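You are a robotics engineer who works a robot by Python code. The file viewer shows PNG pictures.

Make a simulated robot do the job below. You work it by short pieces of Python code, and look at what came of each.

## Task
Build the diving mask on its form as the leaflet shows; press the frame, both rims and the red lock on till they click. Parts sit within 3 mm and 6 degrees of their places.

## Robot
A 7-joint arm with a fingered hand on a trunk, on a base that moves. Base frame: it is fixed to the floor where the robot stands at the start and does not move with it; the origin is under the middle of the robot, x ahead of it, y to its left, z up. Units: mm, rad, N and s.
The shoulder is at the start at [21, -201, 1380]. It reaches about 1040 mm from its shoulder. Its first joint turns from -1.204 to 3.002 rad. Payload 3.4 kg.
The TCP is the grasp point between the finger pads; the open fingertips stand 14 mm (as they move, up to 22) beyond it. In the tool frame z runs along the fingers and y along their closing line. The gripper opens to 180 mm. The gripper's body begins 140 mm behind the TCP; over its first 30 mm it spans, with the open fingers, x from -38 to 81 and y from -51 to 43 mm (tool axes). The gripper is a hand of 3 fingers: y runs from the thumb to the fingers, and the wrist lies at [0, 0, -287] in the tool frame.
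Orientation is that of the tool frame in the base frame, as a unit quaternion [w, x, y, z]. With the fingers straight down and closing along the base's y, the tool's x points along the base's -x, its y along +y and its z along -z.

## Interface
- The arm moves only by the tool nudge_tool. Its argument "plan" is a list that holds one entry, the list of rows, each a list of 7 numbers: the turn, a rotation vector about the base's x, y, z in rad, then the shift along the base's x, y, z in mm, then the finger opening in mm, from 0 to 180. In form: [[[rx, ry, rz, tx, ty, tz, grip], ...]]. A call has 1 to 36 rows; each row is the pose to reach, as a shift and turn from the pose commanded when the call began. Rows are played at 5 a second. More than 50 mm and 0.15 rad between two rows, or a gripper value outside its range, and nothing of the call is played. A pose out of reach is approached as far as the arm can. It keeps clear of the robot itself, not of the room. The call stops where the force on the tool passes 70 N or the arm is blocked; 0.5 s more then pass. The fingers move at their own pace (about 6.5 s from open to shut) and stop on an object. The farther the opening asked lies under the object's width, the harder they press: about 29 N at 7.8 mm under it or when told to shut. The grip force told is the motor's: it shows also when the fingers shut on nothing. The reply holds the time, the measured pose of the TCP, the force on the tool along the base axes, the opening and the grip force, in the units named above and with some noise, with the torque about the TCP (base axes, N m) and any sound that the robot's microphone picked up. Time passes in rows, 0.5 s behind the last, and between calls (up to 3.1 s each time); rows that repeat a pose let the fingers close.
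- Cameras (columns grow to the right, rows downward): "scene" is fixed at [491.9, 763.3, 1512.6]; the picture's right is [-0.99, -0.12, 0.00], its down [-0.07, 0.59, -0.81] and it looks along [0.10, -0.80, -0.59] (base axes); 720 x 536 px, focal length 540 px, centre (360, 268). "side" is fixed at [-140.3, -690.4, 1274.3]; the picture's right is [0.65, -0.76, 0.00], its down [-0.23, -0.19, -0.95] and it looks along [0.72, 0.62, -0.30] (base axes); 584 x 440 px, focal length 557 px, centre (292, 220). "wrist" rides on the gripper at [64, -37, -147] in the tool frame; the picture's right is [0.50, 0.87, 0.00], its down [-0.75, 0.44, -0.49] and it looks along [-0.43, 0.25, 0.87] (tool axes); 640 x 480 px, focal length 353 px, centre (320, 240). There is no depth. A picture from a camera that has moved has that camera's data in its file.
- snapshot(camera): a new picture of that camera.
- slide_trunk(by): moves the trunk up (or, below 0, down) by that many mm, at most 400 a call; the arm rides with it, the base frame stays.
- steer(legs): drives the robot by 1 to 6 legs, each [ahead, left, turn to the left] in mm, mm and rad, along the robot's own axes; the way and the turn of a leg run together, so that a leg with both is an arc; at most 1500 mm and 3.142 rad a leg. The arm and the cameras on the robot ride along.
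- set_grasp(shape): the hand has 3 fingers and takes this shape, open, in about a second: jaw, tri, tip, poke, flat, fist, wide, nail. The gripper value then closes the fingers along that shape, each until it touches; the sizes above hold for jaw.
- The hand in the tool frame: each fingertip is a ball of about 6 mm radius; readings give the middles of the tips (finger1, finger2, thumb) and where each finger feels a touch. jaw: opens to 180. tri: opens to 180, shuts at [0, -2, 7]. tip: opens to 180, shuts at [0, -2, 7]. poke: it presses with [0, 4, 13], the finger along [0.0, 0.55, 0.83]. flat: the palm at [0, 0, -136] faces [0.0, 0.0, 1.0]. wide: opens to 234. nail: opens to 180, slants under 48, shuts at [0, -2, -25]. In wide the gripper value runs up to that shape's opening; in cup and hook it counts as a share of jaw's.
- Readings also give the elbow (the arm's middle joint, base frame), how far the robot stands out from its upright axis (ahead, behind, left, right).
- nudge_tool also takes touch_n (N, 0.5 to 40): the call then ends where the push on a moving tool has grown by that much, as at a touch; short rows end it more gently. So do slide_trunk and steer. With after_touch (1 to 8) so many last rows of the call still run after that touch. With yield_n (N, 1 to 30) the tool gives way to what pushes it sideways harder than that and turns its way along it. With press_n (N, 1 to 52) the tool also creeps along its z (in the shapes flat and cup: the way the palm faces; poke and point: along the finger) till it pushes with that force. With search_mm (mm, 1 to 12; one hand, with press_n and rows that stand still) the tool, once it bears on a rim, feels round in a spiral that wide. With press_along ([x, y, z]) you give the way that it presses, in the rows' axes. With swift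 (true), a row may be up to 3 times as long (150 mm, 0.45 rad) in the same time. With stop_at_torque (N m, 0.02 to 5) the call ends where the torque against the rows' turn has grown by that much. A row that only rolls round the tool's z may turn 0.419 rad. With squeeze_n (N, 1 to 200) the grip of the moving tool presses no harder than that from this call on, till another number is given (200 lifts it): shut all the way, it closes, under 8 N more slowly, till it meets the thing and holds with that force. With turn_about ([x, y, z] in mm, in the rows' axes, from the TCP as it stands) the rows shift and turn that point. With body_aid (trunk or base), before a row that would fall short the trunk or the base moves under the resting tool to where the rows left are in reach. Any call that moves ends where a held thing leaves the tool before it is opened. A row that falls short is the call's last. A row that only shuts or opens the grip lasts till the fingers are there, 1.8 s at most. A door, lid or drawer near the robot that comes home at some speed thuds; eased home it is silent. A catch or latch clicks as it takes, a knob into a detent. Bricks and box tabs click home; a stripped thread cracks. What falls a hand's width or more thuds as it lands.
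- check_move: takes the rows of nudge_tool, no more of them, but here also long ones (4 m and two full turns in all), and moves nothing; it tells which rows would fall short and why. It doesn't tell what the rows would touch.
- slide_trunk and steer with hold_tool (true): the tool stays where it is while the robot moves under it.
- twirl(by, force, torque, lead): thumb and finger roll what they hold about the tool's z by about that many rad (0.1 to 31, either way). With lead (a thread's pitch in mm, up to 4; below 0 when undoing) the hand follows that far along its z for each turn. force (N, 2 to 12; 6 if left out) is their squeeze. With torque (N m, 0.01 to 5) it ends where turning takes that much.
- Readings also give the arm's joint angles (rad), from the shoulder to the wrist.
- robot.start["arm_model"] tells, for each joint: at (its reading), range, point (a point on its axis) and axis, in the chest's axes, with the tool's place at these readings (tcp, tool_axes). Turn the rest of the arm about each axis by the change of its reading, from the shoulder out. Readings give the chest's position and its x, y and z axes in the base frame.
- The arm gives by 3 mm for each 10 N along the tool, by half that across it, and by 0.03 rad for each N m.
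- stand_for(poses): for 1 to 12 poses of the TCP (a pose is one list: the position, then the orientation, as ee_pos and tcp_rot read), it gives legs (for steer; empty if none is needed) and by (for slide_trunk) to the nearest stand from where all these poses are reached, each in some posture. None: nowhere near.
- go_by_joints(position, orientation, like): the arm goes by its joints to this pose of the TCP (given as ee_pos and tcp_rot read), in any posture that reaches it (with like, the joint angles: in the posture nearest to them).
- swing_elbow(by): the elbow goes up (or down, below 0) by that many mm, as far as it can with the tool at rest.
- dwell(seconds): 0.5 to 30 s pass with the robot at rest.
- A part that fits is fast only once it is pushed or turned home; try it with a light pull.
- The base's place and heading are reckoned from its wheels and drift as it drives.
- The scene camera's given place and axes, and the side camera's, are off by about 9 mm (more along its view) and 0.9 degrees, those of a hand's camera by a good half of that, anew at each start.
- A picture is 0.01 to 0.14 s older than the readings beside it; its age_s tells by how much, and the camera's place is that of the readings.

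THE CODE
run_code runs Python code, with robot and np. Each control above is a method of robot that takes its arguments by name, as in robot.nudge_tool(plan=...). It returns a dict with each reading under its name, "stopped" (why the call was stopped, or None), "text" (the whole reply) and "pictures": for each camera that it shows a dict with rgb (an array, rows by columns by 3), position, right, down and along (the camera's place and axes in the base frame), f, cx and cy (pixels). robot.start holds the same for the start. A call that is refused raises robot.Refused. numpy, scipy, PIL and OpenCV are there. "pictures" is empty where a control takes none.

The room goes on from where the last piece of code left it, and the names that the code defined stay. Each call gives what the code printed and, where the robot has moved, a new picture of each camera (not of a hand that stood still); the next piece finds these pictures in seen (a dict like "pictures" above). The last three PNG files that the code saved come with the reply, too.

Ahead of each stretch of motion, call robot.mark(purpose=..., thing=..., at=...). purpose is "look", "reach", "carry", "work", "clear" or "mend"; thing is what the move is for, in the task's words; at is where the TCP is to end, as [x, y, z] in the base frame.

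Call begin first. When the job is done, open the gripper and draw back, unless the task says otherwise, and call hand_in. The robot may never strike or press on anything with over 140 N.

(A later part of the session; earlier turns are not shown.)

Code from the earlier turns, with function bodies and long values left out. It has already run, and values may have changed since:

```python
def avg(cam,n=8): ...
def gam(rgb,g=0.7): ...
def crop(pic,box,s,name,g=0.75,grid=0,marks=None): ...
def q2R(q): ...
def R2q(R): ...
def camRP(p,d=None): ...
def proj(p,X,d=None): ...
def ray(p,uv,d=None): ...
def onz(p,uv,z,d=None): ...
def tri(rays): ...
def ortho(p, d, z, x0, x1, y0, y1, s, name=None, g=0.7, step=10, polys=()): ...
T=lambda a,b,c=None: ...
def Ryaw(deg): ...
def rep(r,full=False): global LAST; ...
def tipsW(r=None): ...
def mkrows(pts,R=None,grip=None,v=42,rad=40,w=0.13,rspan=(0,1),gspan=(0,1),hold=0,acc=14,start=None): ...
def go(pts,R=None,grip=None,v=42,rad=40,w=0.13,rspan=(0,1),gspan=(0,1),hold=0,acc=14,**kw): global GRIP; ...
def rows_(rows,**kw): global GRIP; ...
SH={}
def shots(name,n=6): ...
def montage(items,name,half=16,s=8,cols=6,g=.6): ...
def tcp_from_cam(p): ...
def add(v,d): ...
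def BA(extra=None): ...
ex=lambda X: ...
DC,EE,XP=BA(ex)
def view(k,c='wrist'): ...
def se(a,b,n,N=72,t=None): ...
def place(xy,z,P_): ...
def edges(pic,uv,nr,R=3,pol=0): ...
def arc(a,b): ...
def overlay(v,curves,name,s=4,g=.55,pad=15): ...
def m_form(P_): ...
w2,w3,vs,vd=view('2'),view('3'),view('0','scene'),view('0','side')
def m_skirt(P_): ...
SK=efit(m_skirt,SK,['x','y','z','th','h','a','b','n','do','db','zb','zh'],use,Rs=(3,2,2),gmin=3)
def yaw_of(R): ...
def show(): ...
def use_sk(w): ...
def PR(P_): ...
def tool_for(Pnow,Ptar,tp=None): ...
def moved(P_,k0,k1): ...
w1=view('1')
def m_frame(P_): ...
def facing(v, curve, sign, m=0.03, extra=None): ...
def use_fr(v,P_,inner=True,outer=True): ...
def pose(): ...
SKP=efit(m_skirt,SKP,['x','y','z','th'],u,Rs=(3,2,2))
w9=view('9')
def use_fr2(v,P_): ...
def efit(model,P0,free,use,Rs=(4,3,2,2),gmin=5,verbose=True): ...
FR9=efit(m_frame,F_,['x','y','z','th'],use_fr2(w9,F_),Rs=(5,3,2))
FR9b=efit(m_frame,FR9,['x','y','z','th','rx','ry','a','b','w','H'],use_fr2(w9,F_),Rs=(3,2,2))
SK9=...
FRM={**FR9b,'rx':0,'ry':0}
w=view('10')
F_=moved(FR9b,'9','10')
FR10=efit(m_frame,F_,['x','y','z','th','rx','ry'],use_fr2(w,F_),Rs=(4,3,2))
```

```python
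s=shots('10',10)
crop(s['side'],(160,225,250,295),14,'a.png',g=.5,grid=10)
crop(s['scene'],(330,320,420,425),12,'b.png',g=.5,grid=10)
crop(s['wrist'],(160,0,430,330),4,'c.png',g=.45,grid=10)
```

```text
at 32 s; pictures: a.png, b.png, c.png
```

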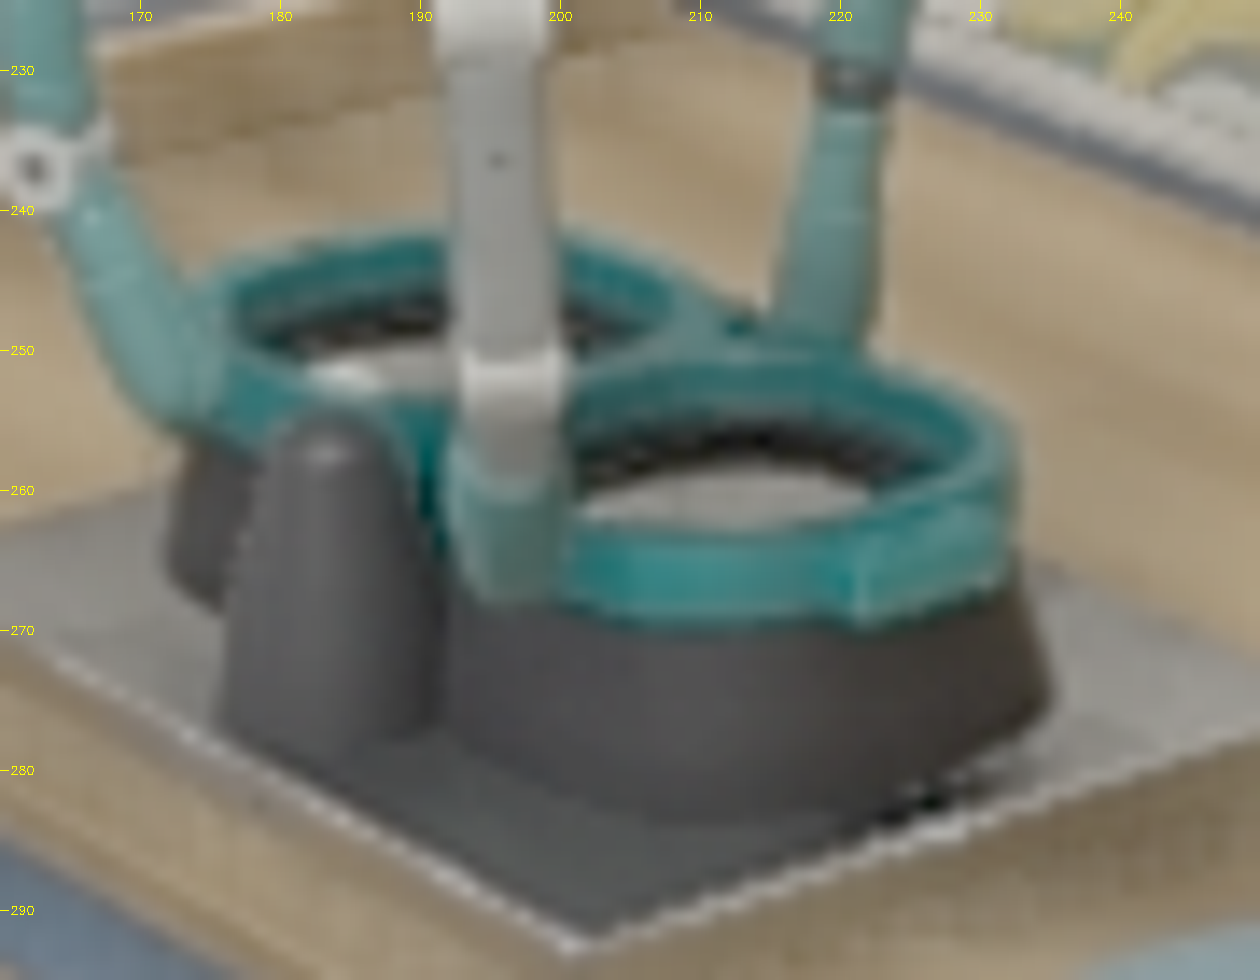

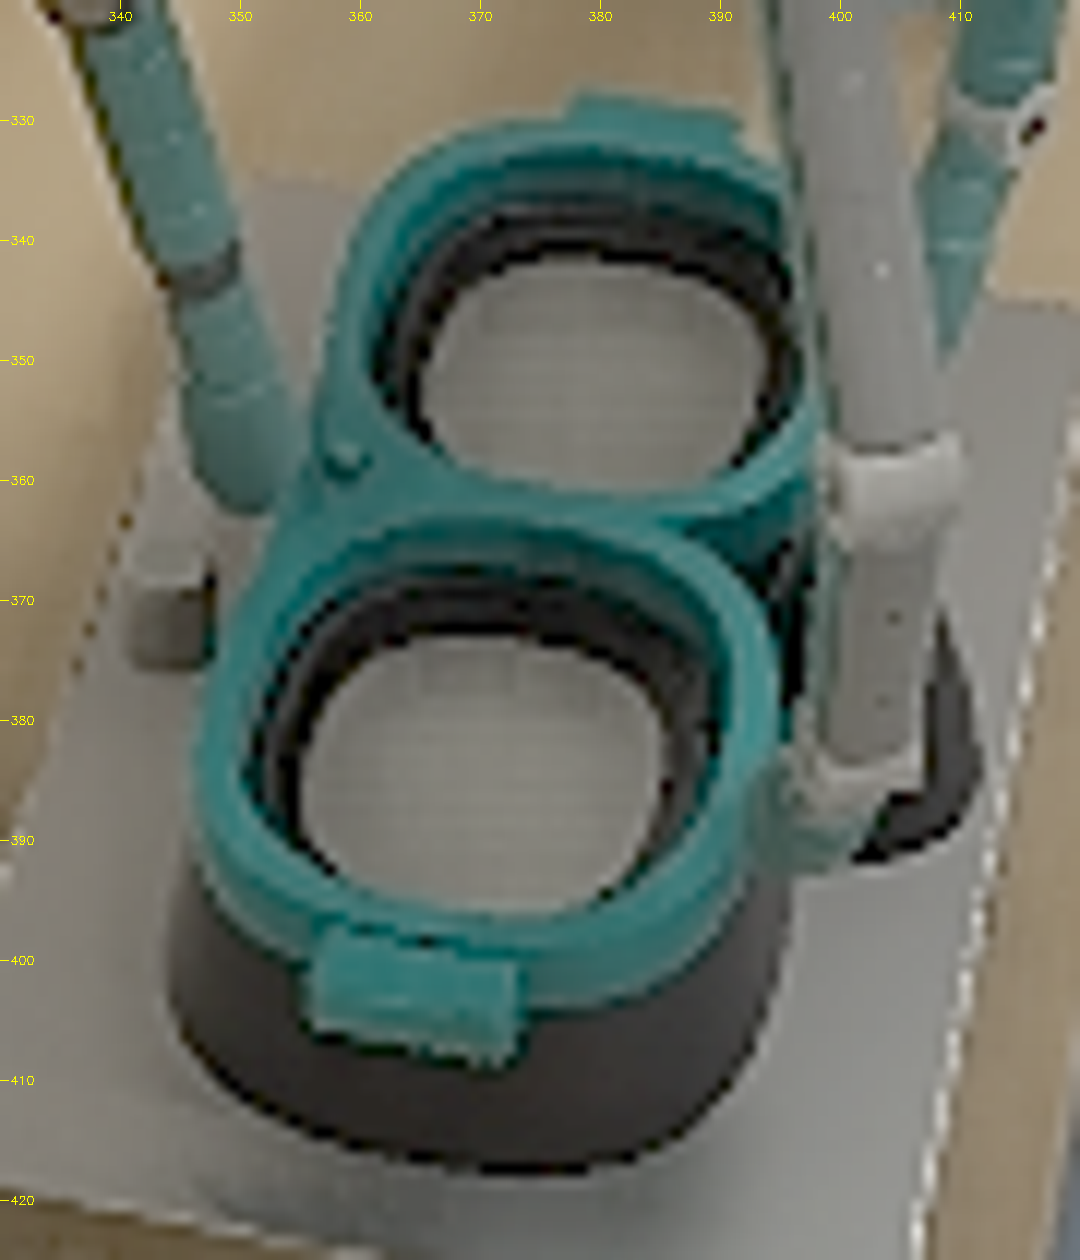

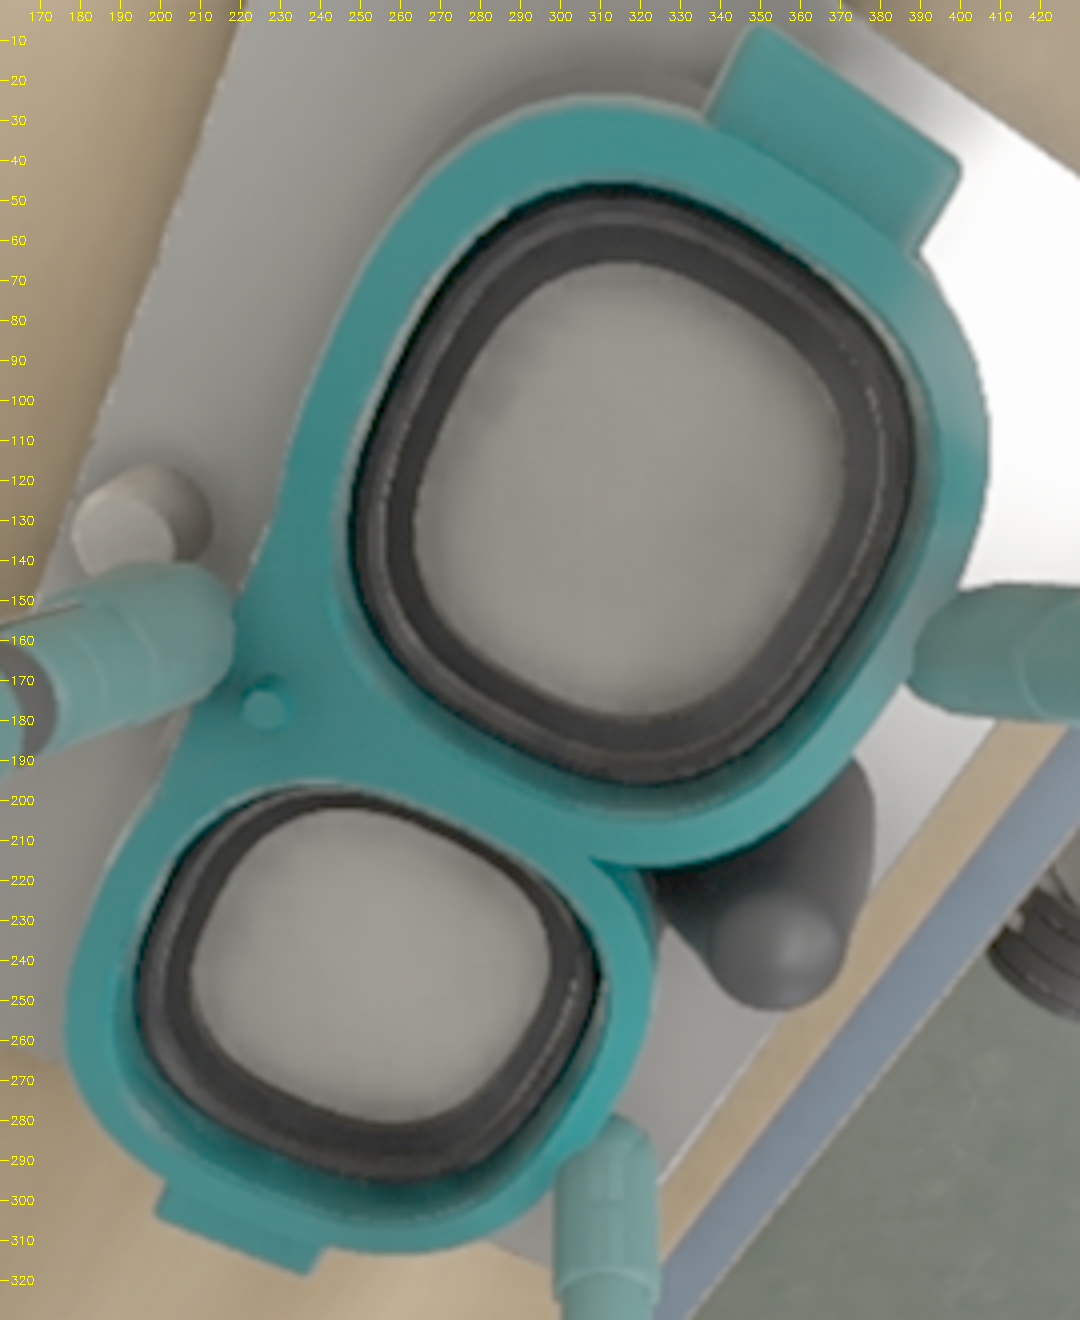

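```python
for k in ('7','9','10'):
    v1,v2=view(k,'side'),view(k,'scene')
    efit(m_skirt,{**SK,'x':537.2,'y':156,'z':868.5,'th':-6.05},['z'],[(v2,'botL',1,arc(30,160)),(v1,'botR',1,arc(260,310))],Rs=(2,2))
robot.mark(purpose='work',thing='frame',at=[521,156.5,884])
r=rows_([[0,0,0,0,0,0,84]]*7,press_n=14); show()
s=shots('11'); w=view('11')
F_=moved(FR10,'10','11'); FR11=efit(m_frame,F_,['x','y','z','th','rx','ry'],use_fr2(w,F_),Rs=(4,3,2))
SK11=efit(m_skirt,SK9,['x','y','z','th'],[(w,'holeR',-1,None),(w,'holeL',-1,arc(-40,200))],Rs=(4,3,2))
```

```text
{'x': 537.2, 'y': 156.0, 'z': 869.64, 'th': -6.05} n 34 med 0.15
{'x': 537.2, 'y': 156.0, 'z': 869.62, 'th': -6.05} n 34 med 0.19
{'x': 537.2, 'y': 156.0, 'z': 869.64, 'th': -6.05} n 33 med 0.25
stopped None
clock: 33.2 | ee_pos: [521.8, 157.6, 885.1] | tcp_rot: [0.0, -0.668, 0.744, -0.001] | wrist_force: [-1.5, -0.4, 14.3] | mean force: [-0.96, -0.79, 10.86] | wrist_torque: [-0.04, 0.01, -0.04] | finger_gap: 90.7 | gripper_force: 9.1 | fingertips: [[42.3, 24.6, 7.5], [-43.2, 24.5, 7.1], [0.2, -55.0, 7.4]] | touch: [[41.1, 20.4, 7.6], [-42.8, 21.8, 7.8], [-0.1, -52.1, 7.8]] | joint angles: [1.037, 0.565, -1.522, 1.963, 1.058, -1.525, -1.628] | joints allow a turn about the tool's z of: [5.061, -1.396]
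cam-tcp [521.88 157.11 885.39] yaw 83.81 z-axis [0.0011, -0.0014, -1.0]
{'x': 538.41, 'y': 155.9, 'z': 881.48, 'th': -5.93, 'rx': 0.67, 'ry': 1.27} n 173 med 0.34
{'x': 538.22, 'y': 156.26, 'z': 867.53, 'th': -6.08} n 121 med 0.17
at 33 s; pictures: scene, wrist, side
```

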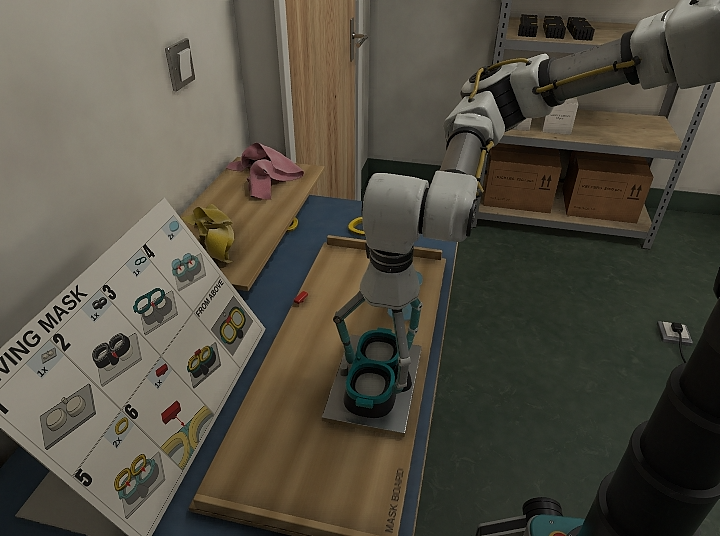

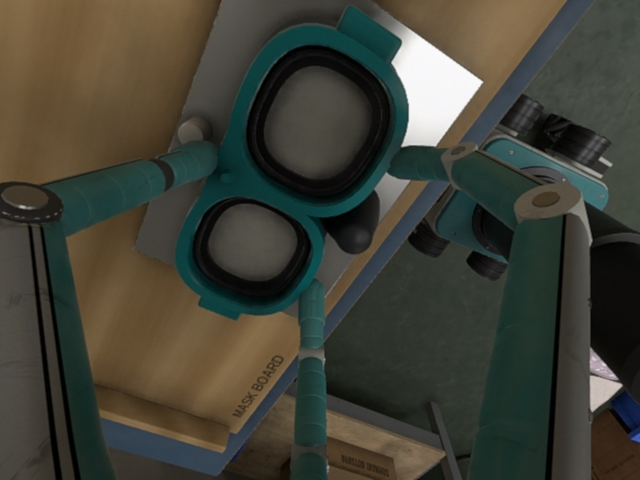

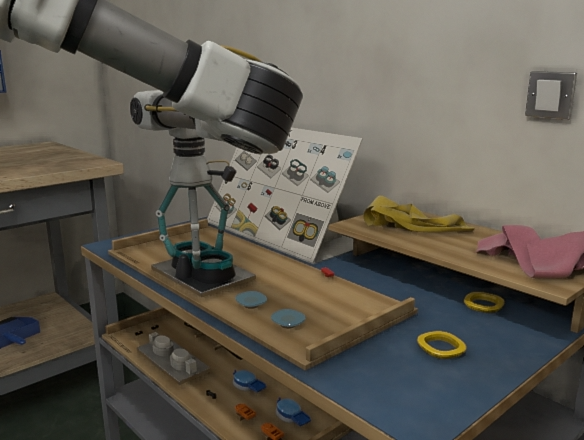

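```python
r=rows_([[0,0,0,0,0,d,84] for d in (3,6,8,8,8)]); show()
s=shots('12'); w=view('12')
F_=moved(FR11,'11','12'); FR12=efit(m_frame,F_,['x','y','z','th','rx','ry'],use_fr2(w,F_),Rs=(4,3,2))
SK12=efit(m_skirt,SK9,['x','y','z','th'],[(w,'holeR',-1,None),(w,'holeL',-1,arc(-40,200))],Rs=(5,4,3,2))
v1,v2=view('12','side'),view('12','scene')
efit(m_skirt,{**SK,'x':537.2,'y':156,'z':870.5,'th':-6.05},['z'],[(v2,'botL',1,arc(30,160)),(v1,'botR',1,arc(260,310))],Rs=(3,2,2));
```

```text
stopped None
clock: 34.3 | ee_pos: [520.7, 157.1, 886.9] | tcp_rot: [-0.001, -0.668, 0.744, 0.0] | wrist_force: [0.6, 1.2, -0.1] | mean force: [0.29, 0.36, 0.4] | wrist_torque: [0.03, 0.02, -0.03] | finger_gap: 90.4 | gripper_force: 9.2 | fingertips: [[42.3, 24.6, 7.5], [-43.2, 24.5, 7.1], [0.2, -55.0, 7.4]] | touch: [[41.3, 19.2, 7.2], [-43.4, 20.1, 7.3], [0.3, -52.6, 7.6]] | joint angles: [1.038, 0.567, -1.52, 1.97, 1.063, -1.531, -1.625] | joints allow a turn about the tool's z of: [5.061, -1.396]
cam-tcp [520.7  157.25 886.7 ] yaw 83.88 z-axis [-0.0017, -0.0011, -1.0]
{'x': 537.12, 'y': 156.84, 'z': 881.04, 'th': -5.8, 'rx': 1.2, 'ry': 1.04} n 169 med 0.31
{'x': 537.05, 'y': 157.36, 'z': 866.9, 'th': -5.96} n 121 med 0.23
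{'x': 537.2, 'y': 156.0, 'z': 869.54, 'th': -6.05} n 34 med 0.15
at 34 s; pictures: scene, wrist, side
```

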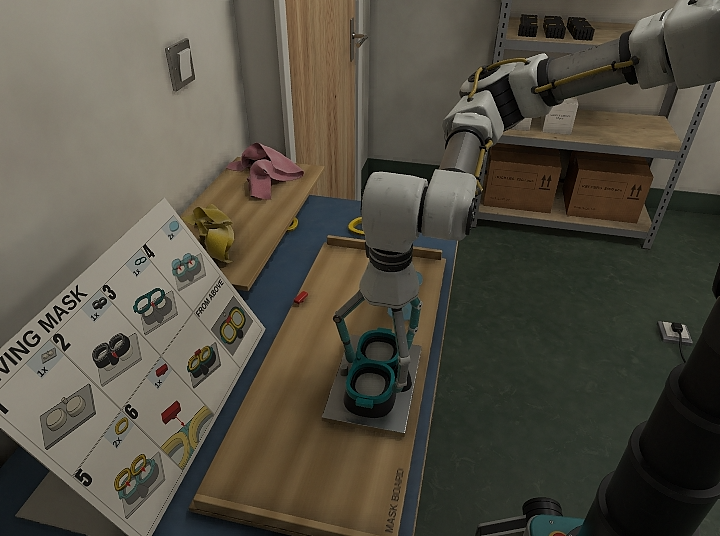

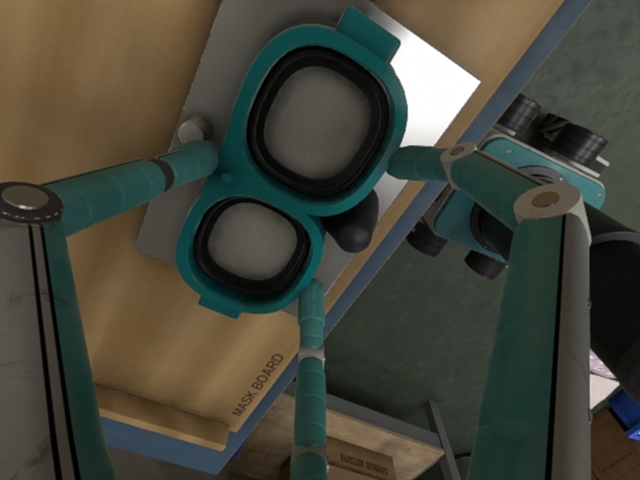

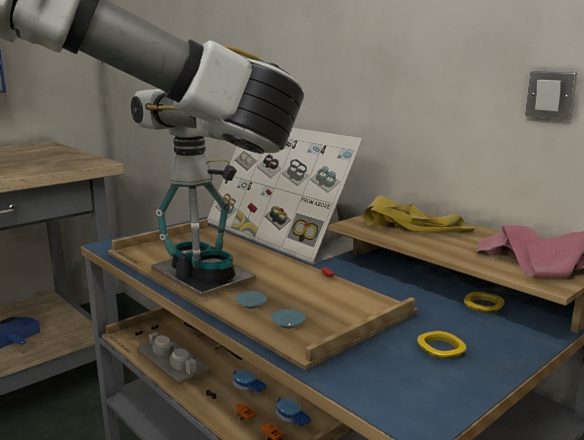

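```python
r=rows_([[0,0,0,0,0,d,84] for d in (2,3.5,3.5)]); show()
s=shots('12'); w=view('12')
F_=moved(FR10,'10','12'); FR12=efit(m_frame,F_,['x','y','z','th','rx','ry'],use_fr2(w,F_),Rs=(4,3,2))
SK12=efit(m_skirt,{**SK9,'z':869},['x','y','z','th'],[(w,'holeR',-1,None),(w,'holeL',-1,arc(-40,200))],Rs=(5,4,3,2))
v1,v2=view('12','side'),view('12','scene')
efit(m_skirt,{**SK,'x':537.2,'y':156,'z':870.5,'th':-6.05},['z'],[(v2,'botL',1,arc(30,160)),(v1,'botR',1,arc(260,310))],Rs=(3,2,2));
```

```text
stopped None
clock: 35.1 | ee_pos: [522.4, 156.5, 889.6] | tcp_rot: [-0.001, -0.668, 0.744, 0.0] | wrist_force: [-0.2, 0.2, -1.1] | wrist_torque: [0.02, 0.01, -0.03] | finger_gap: 90.4 | gripper_force: 9.1 | fingertips: [[42.3, 24.6, 7.5], [-43.2, 24.5, 7.1], [0.2, -55.0, 7.4]] | touch: [[40.8, 19.3, 8.4], [-43.1, 19.8, 8.0], [-0.9, -52.3, 7.5]] | joint angles: [1.042, 0.569, -1.517, 1.976, 1.068, -1.534, -1.623] | joints allow a turn about the tool's z of: [5.061, -1.396]
cam-tcp [521.68 156.6  888.77] yaw 83.85 z-axis [-0.002, -0.0009, -1.0]
{'x': 537.2, 'y': 156.07, 'z': 882.26, 'th': -5.84, 'rx': 1.37, 'ry': 1.01} n 166 med 0.3
{'x': 537.05, 'y': 156.56, 'z': 870.04, 'th': -6.0} n 105 med 0.18
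{'x': 537.2, 'y': 156.0, 'z': 871.85, 'th': -6.05} n 38 med 0.15
at 35 s; pictures: scene, wrist, side
```

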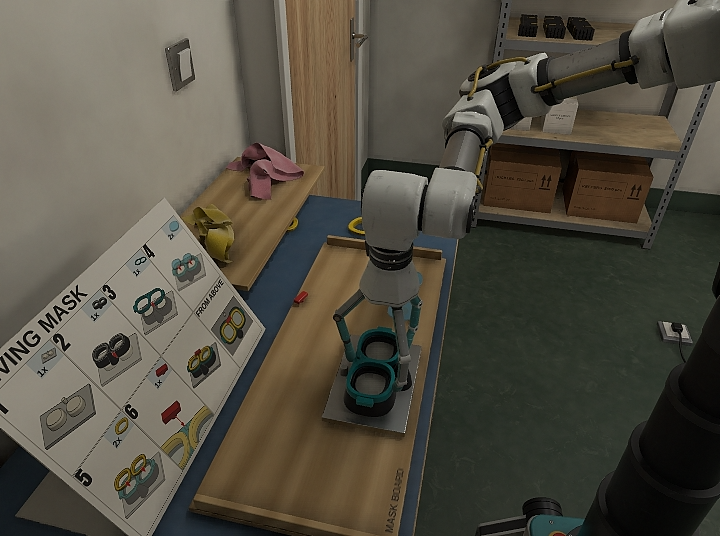

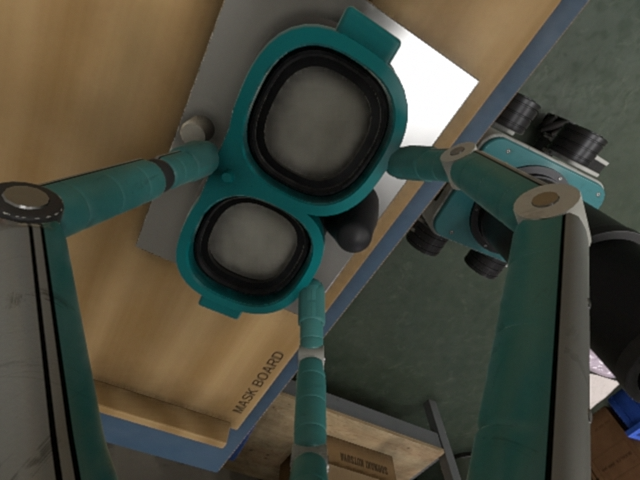

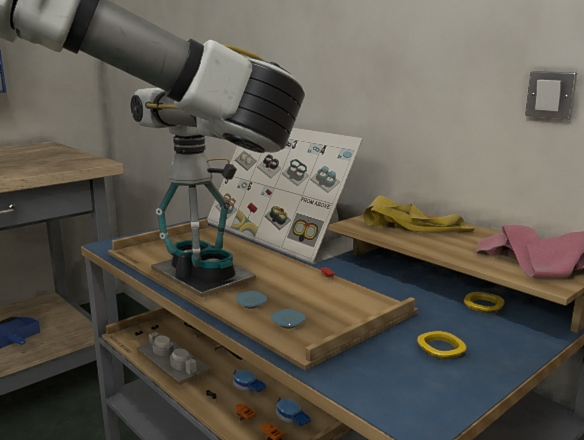

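```python
def m_lens(P_): return {'t':place(se(P_['a'],P_['b'],P_['n']),0,P_),'b':place(se(P_['a'],P_['b'],P_['n']),-P_['H'],P_)}
LE=np.array([1,.2,-.6])
def use_le(v,P_,pol=LE): M=m_lens(P_); return [(v,'t',pol,facing(v,M['t'],-1,0)),(v,'b',pol,facing(v,M['b'],1,0))]
w0=view('0'); LN={}
for n in ('lens1','lens2'):
    L=dict(x=XP[n][0],y=XP[n][1],z=845,th=-6,a=28.5,b=26.5,n=2.6,H=2.0)
    LN[n]=efit(m_lens,L,['x','y','z','th','a','b'],sum([use_le(v,L) for v in (w1,vs,vd,w2)],[]),Rs=(3,2,2))
L=LN['lens2']; g=place(np.array([[-2.3,0]]),0,L)[0]; g[2]=851
rows_([[0,0,0,0,0,-2.5,84],[0,0,0,0,0,-4.5,84],[0,0,0,0,0,-4.5,116]])
p,R=pose()
robot.mark(purpose='reach',thing='first lens',at=g.tolist())
go([p+[0,0,42],g+[0,0,78],g+[0,0,24]],Ryaw(90+L['th']),grip=76,v=30,acc=10,rad=26,gspan=(.18,.8),rspan=(.15,.9),hold=2); show()
s=shots('13'); w=view('13')
L13=efit(m_lens,L,['x','y','th','a','b'],use_le(w,L),Rs=(5,3,2))
overlay(w,m_lens(L13),'a.png',7)
```

```text
{'x': 493.39, 'y': -119.6, 'z': 845.03, 'th': -1.32, 'a': 28.11, 'b': 25.81} n 212 med 0.21
{'x': 503.65, 'y': -20.58, 'z': 845.2, 'th': -13.07, 'a': 28.31, 'b': 25.8} n 237 med 0.17
stopped None
clock: 36.7 | ee_pos: [522.2, 154.6, 884.2] | tcp_rot: [-0.001, -0.668, 0.744, -0.001] | wrist_force: [-0.1, 0.6, 0.9] | wrist_torque: [0.02, 0.0, -0.03] | finger_gap: 116.2 | gripper_force: 0.1 | fingertips: [[56.6, 31.8, 6.9], [-55.8, 31.9, 7.4], [0.1, -64.8, 6.6]] | joint angles: [1.037, 0.571, -1.522, 1.97, 1.059, -1.527, -1.627] | joints allow a turn about the tool's z of: [5.061, -1.396]
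rows 14 stopped None
clock: 39.6 | ee_pos: [502.4, -18.5, 875.1] | tcp_rot: [0.003, -0.621, 0.784, 0.001] | wrist_force: [-0.7, 0.8, 1.0] | mean force: [-0.01, 0.31, 0.19] | wrist_torque: [0.01, 0.0, -0.01] | finger_gap: 75.9 | gripper_force: 0.0 | fingertips: [[38.5, 22.4, 6.6], [-37.6, 22.3, 6.9], [0.1, -44.3, 6.7]] | joint angles: [0.949, 0.976, -1.461, 2.103, 1.058, -1.398, -1.752] | joints allow a turn about the tool's z of: [5.236, -1.222]
cam-tcp [502.35 -18.53 875.03] yaw 76.79 z-axis [0.0027, 0.0048, -1.0]
{'x': 503.5, 'y': -20.73, 'z': 845.2, 'th': -13.07, 'a': 27.34, 'b': 25.77} n 72 med 0.14
at 40 s; pictures: scene, wrist, side, a.png
```

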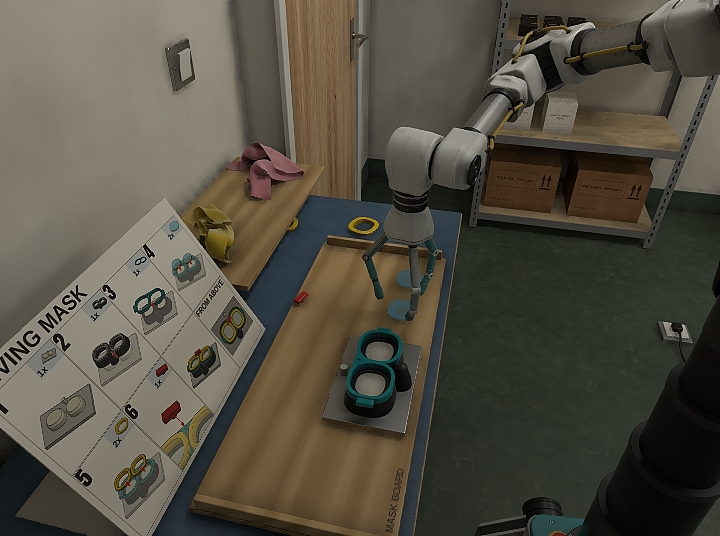

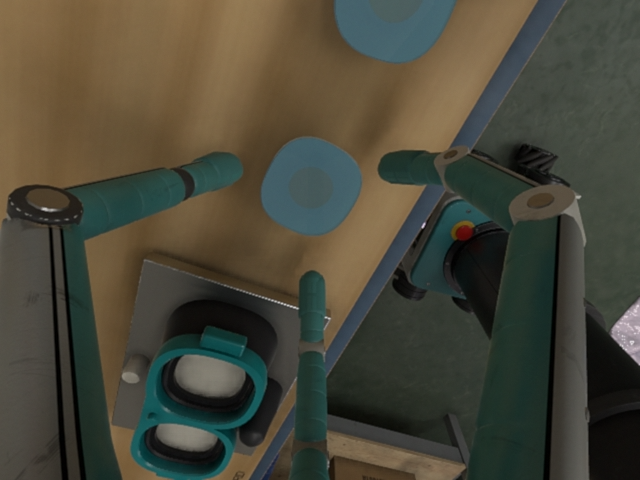

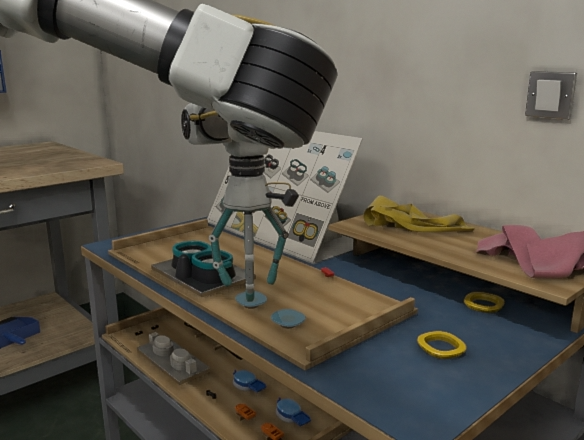

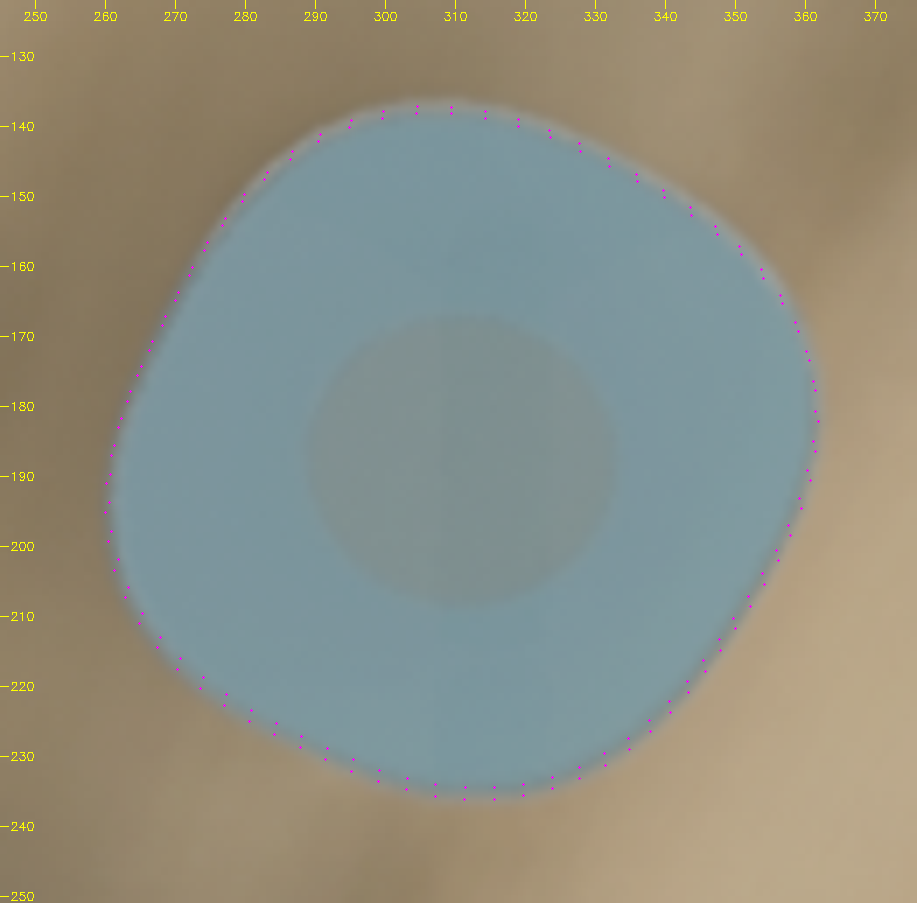

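```python
L=dict(L13,a=28,b=26); g=place(np.array([[-2.3,0]]),0,L)[0]; g[2]=851.3
go([g+[0,0,10],g],Ryaw(90+L['th']),grip=68,v=10,acc=4,hold=1); show()
r=rows_([[0,0,0,0,0,0,44]]*2,squeeze_n=5); show()
s=shots('14'); w=view('14')
L14=efit(m_lens,L13,['x','y','th'],use_le(w,L13),Rs=(5,3,2))
overlay(w,m_lens(L14),'a.png',6,pad=30); crop(s['side'],(215,265,295,325),12,'b.png')
```

```text
rows 5 stopped None
clock: 40.8 | ee_pos: [500.8, -20.9, 852.9] | tcp_rot: [0.001, -0.621, 0.784, -0.001] | wrist_force: [0.7, 0.6, 1.1] | wrist_torque: [-0.02, 0.0, 0.01] | finger_gap: 68.2 | gripper_force: 0.0 | fingertips: [[35.2, 20.1, 7.3], [-34.9, 20.1, 7.1], [0.1, -39.6, 6.8]] | joint angles: [0.92, 0.96, -1.478, 2.066, 1.018, -1.368, -1.756] | joints allow a turn about the tool's z of: [5.411, -1.222]
cam-tcp [500.98 -20.08 853.24] yaw 76.83 z-axis [0.0026, -0.0007, -1.0]
stopped None
clock: 42.0 | ee_pos: [500.6, -21.2, 852.7] | tcp_rot: [0.001, -0.621, 0.784, -0.001] | wrist_force: [0.1, -0.2, 0.1] | mean force: [-0.12, -0.03, -0.14] | wrist_torque: [-0.04, -0.03, 0.02] | finger_gap: 52.5 | gripper_force: 4.8 | fingertips: [[28.0, 16.4, 6.8], [-27.5, 15.7, 7.3], [0.5, -32.3, 7.9]] | touch: [[23.9, 13.0, 7.1], [-24.5, 14.0, 7.0], [-0.3, -27.9, 7.1]] | joint angles: [0.92, 0.96, -1.478, 2.066, 1.016, -1.368, -1.756] | joints allow a turn about the tool's z of: [5.411, -1.222]
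cam-tcp [500.82 -20.35 853.03] yaw 76.82 z-axis [0.0027, -0.0008, -1.0]
{'x': 502.35, 'y': -19.31, 'z': 845.2, 'th': -13.75} n 56 med 0.18
at 42 s; pictures: scene, wrist, side, a.png, b.png
```

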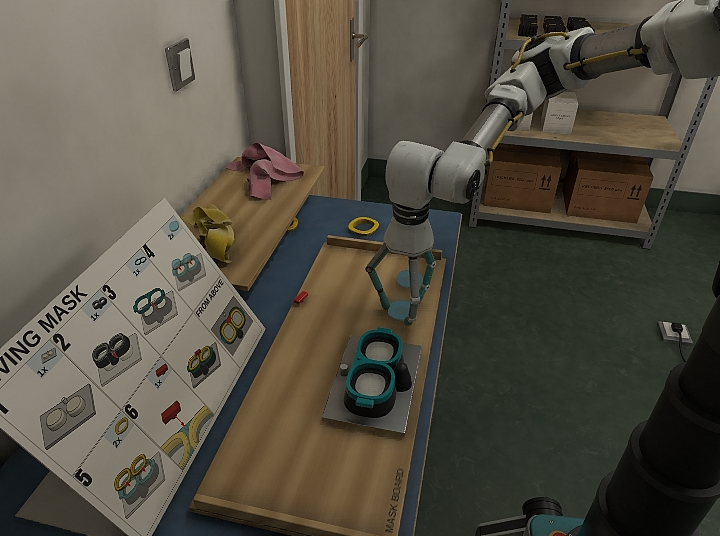

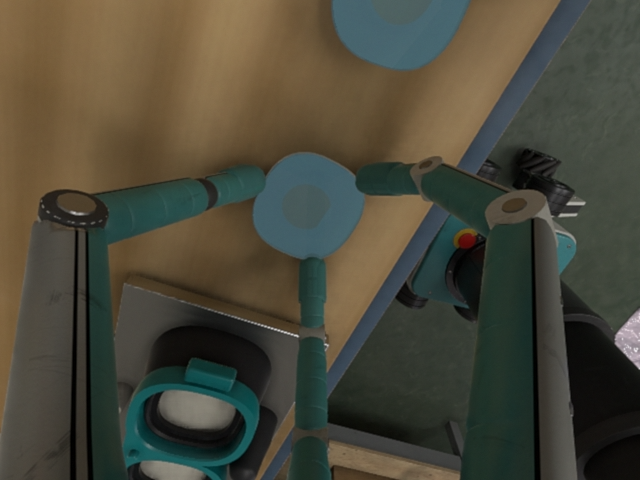

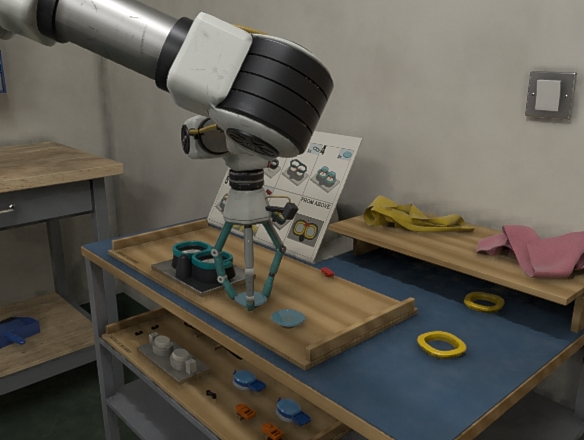

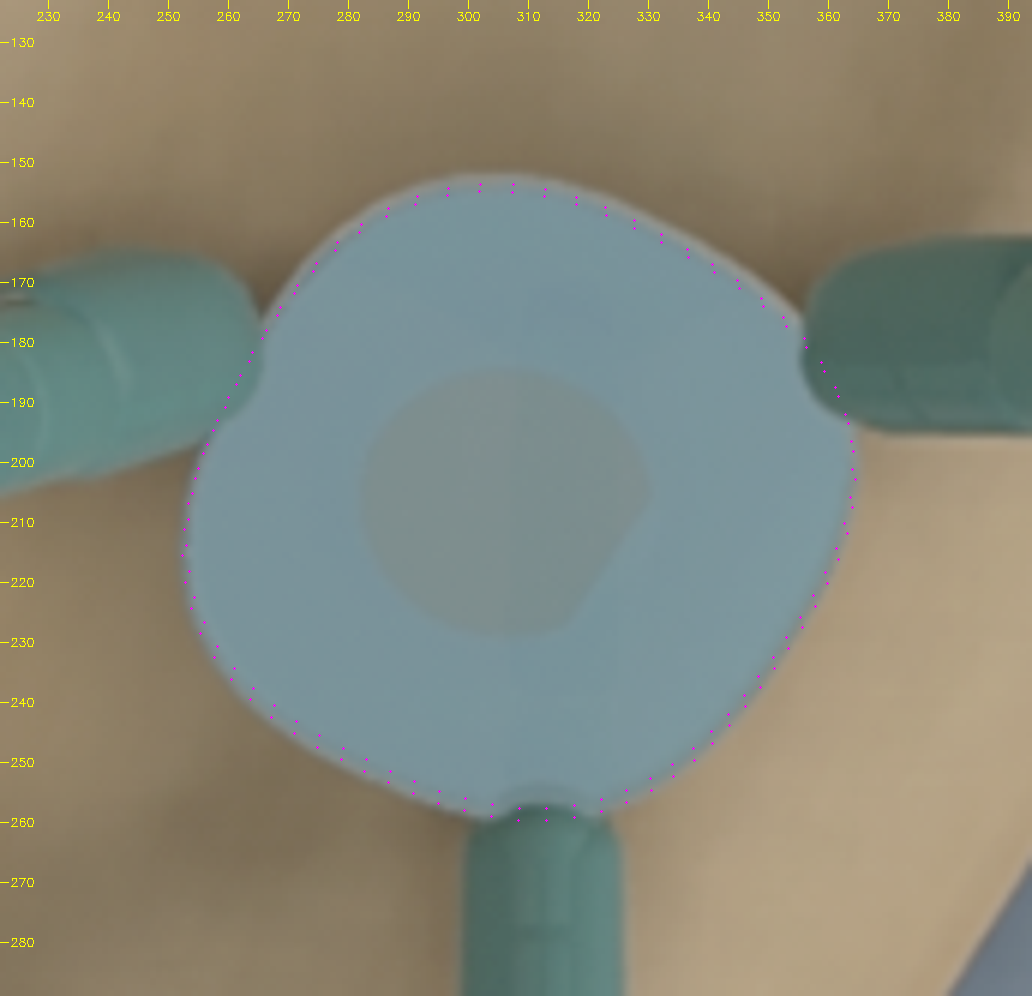

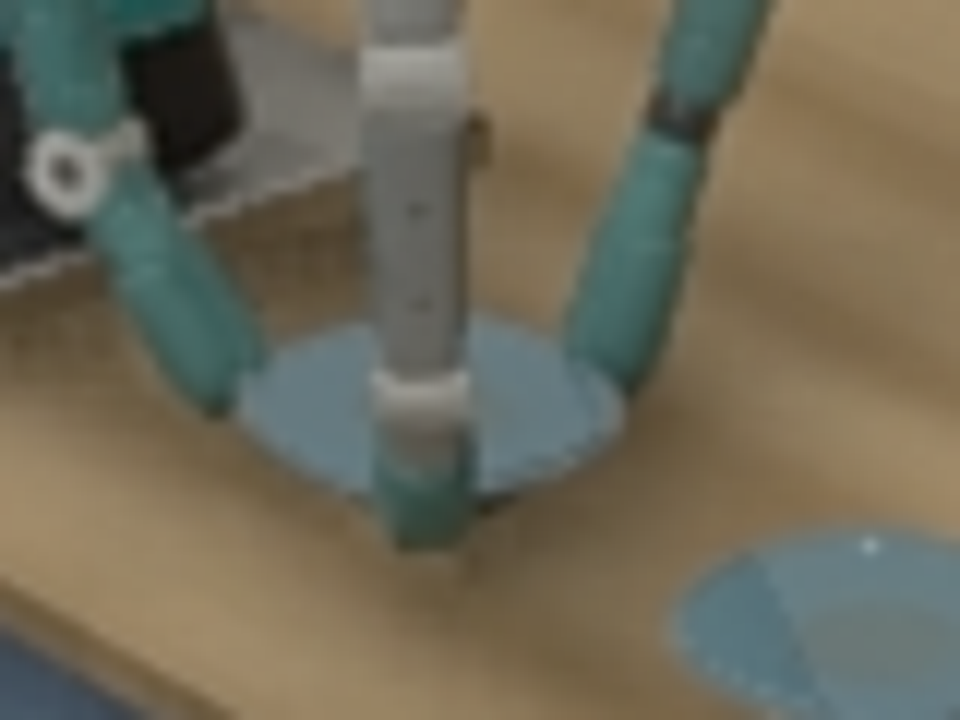

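```python
MASK=dict(x=537.2,y=156.2,z=881.5,th=-6.0)
cL=place(np.array([[0,36.8]]),0,MASK)[0]; cR=place(np.array([[0,-36.8]]),0,MASK)[0]
tar=dict(x=cL[0],y=cL[1],z=894,th=-6.0)
pt,Rt=tool_for({**L14,'y':L14['y']-.6},tar,tcp_from_cam(SH['14']['wrist'])); p,R=pose(); print(pt,yaw_of(Rt))
robot.mark(purpose='carry',thing='first lens',at=(pt-[0,0,5]).tolist())
go([p+[0,0,68],pt+[0,0,20],pt],Ryaw(yaw_of(Rt)),v=26,acc=7,rad=24,rspan=(.2,.8),hold=2); show()
s=shots('15'); w=view('15')
crop(s['wrist'],(210,110,410,310),6,'a.png',g=.6,grid=10)
```

```text
[539.69 193.03 902.15] 84.61320626532917
rows 17 stopped None
clock: 45.5 | ee_pos: [538.3, 194.6, 902.5] | tcp_rot: [-0.001, -0.672, 0.74, 0.0] | wrist_force: [0.4, -0.6, -0.2] | mean force: [0.22, 0.04, -0.46] | wrist_torque: [0.06, 0.03, 0.01] | finger_gap: 52.6 | gripper_force: 5.3 | fingertips: [[26.4, 16.3, 6.9], [-27.9, 16.8, 6.2], [0.5, -32.3, 7.9]] | touch: [[24.1, 13.6, 6.8], [-23.6, 13.9, 7.1], [-0.3, -26.8, 7.6]] | joint angles: [1.068, 0.468, -1.496, 1.894, 1.096, -1.567, -1.628] | joints allow a turn about the tool's z of: [5.061, -1.396]
cam-tcp [538.31 194.35 902.85] yaw 84.44 z-axis [-0.0028, -0.0023, -1.0]
at 46 s; pictures: scene, wrist, side, a.png
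```

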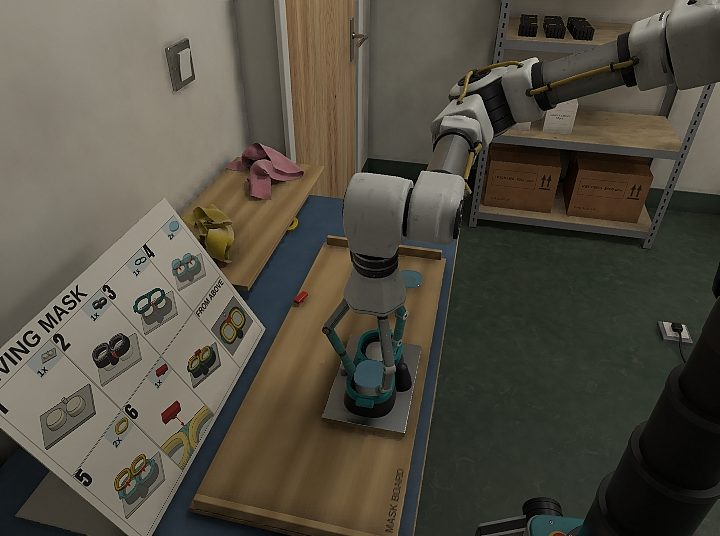

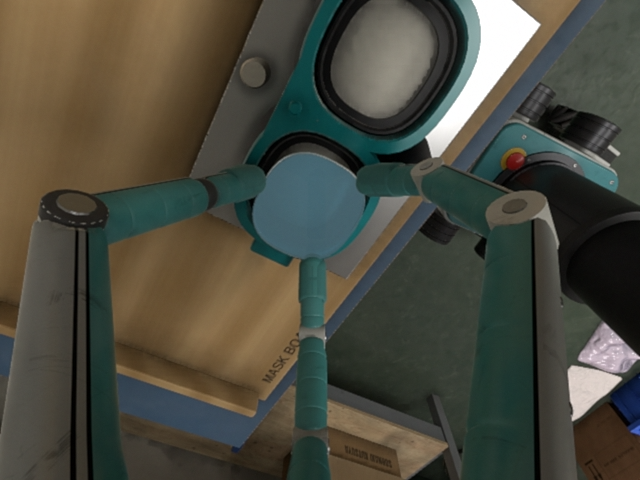

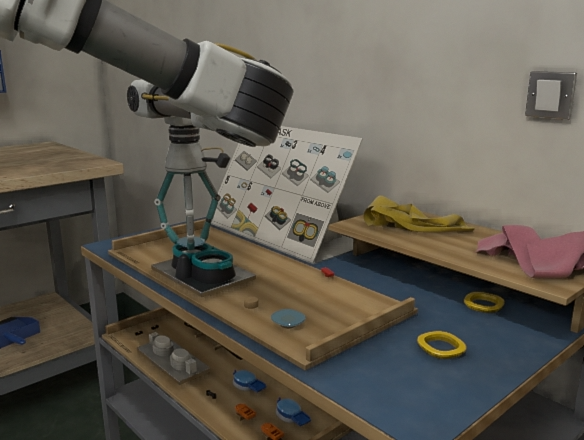

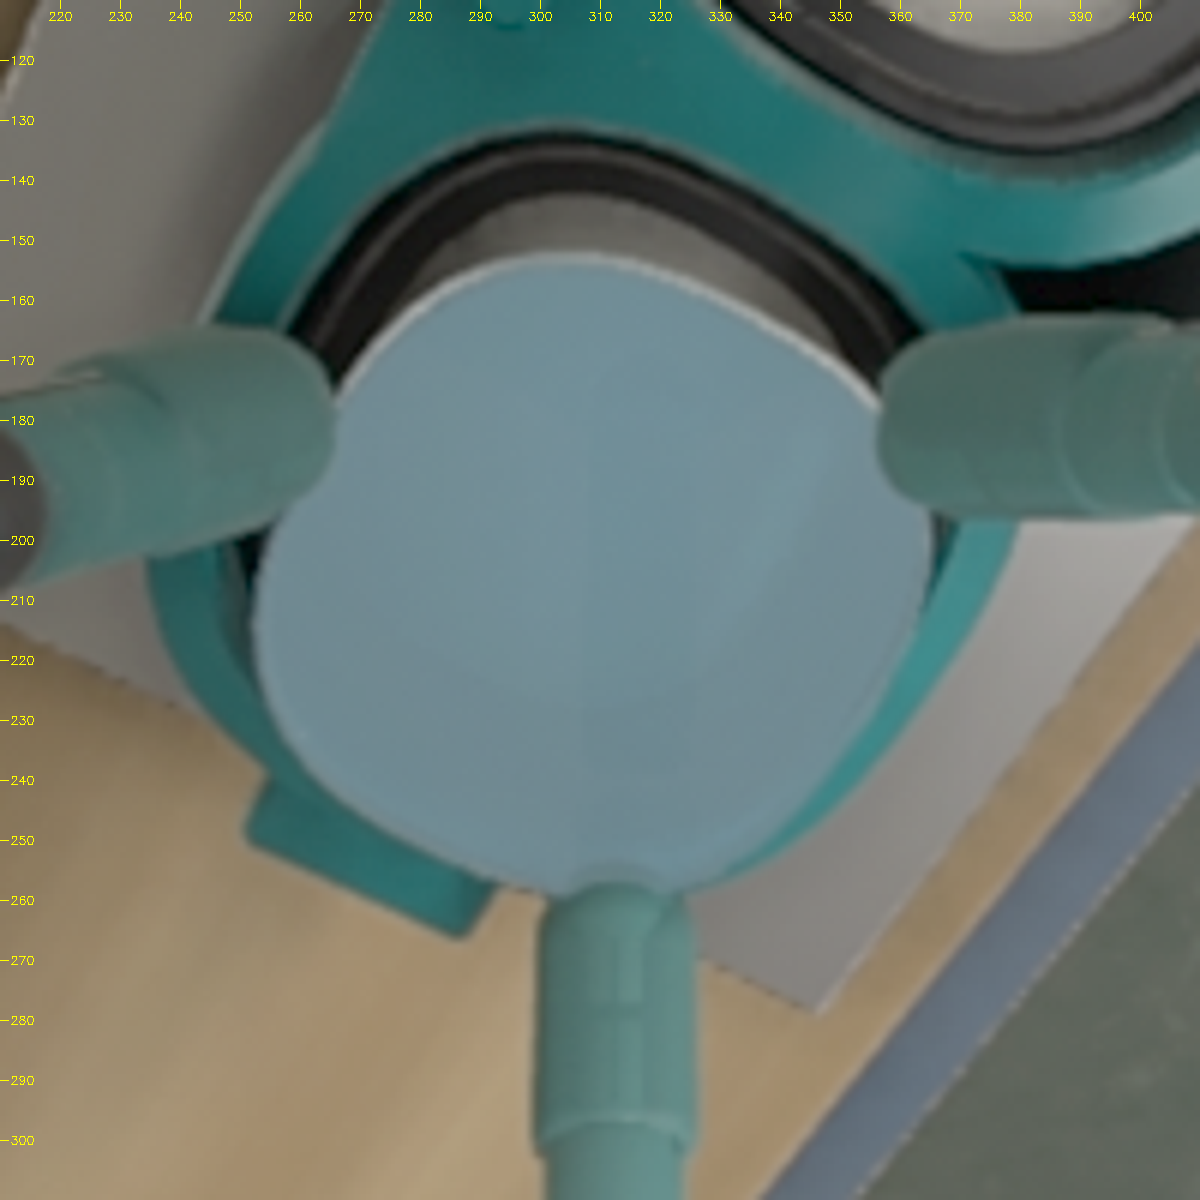

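```python
Y_=np.array([.3,.59,.11])
def nofing(w):
    k=[k for k in SH if SH[k]['wrist'] is w[0]][0]; pc,Rc=tcp_from_cam(w[0]); ft=np.array(SH[k]['r']['fingertips']); pts=[]
    for t in ft:
        rr=np.linalg.norm(t[:2]); e=t[:2]/rr
        for a in np.linspace(0,1,12): pts.append(np.r_[e*(rr+a*max(0,(60-rr))*.85),t[2]-a*62])
    X=pc+np.array(pts)@Rc.T; uv0=proj(w[0],X,w[1]); R_,c_=camRP(*w); rad=9*353/((X-c_)@R_[:,2])
    return lambda t,uv: (np.linalg.norm(uv[:,None]-uv0[None],axis=2)>rad).all(1)
def AND(*f): return lambda t,uv: np.all([g(t,uv) for g in f if g is not None],0)
def nf(use): return [(v,c,p,AND(m,nofing(v))) for v,c,p,m in use]
L_=moved(L14,'14','15'); L_.update(rx=0,ry=0,a=28,b=26)
L15=efit(m_lens,L_,['x','y','th','a','b'],nf(use_le(w,L_,-Y_)),Rs=(4,3,2))
SKM={**SK9,'x':537.2,'y':156.3,'z':867.5,'th':-6.0}
S15=efit(m_skirt,SKM,['x','y','z','th'],nf([(w,'holeR',-Y_,None),(w,'holeL',-Y_,arc(240,320))]),Rs=(4,3,2))
FM={**FRM,**MASK}
F15=efit(m_frame,FM,['x','y','z','th'],nf([(a,b,Y_,d if b[-1]=='R' else AND(d,arc(200,340))) for a,b,c,d in use_fr(w,FM,outer=False)]),Rs=(4,3,2))
print(place(np.array([[0,36.8]]),0,S15),place(np.array([[0,36.8]]),0,F15))
print('pC',onz(w[0],(346.3,279),841.7,w[1]),XP['pC'],'peg',onz(w[0],(252.3,73.5),858.5,w[1]),XP['peg'])
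print(tcp_from_cam(w[0])[0])
overlay(w,list(m_lens(L15).values())+[m_frame(F15)[k] for k in('itL','itR','ibR','otL')]+[m_skirt(S15)['holeR']],'a.png',4.5)
```

```text
{'x': 539.56, 'y': 194.06, 'z': 895.04, 'th': -3.67, 'a': 28.06, 'b': 26.06} n 52 med 0.21
{'x': 535.86, 'y': 156.55, 'z': 865.96, 'th': -4.83} n 69 med 0.25
{'x': 537.4, 'y': 156.76, 'z': 878.6, 'th': -5.27} n 53 med 0.19
[[538.96 193.22 865.96]] [[540.78 193.41 878.6 ]]
pC [482.49 257.49 841.7 ] [483.2  255.99 841.7 ] peg [589.52 151.33 858.5 ] [589.63 150.43 858.45]
[538.31 194.11 903.2 ]
at 46 s; pictures: a.png
```

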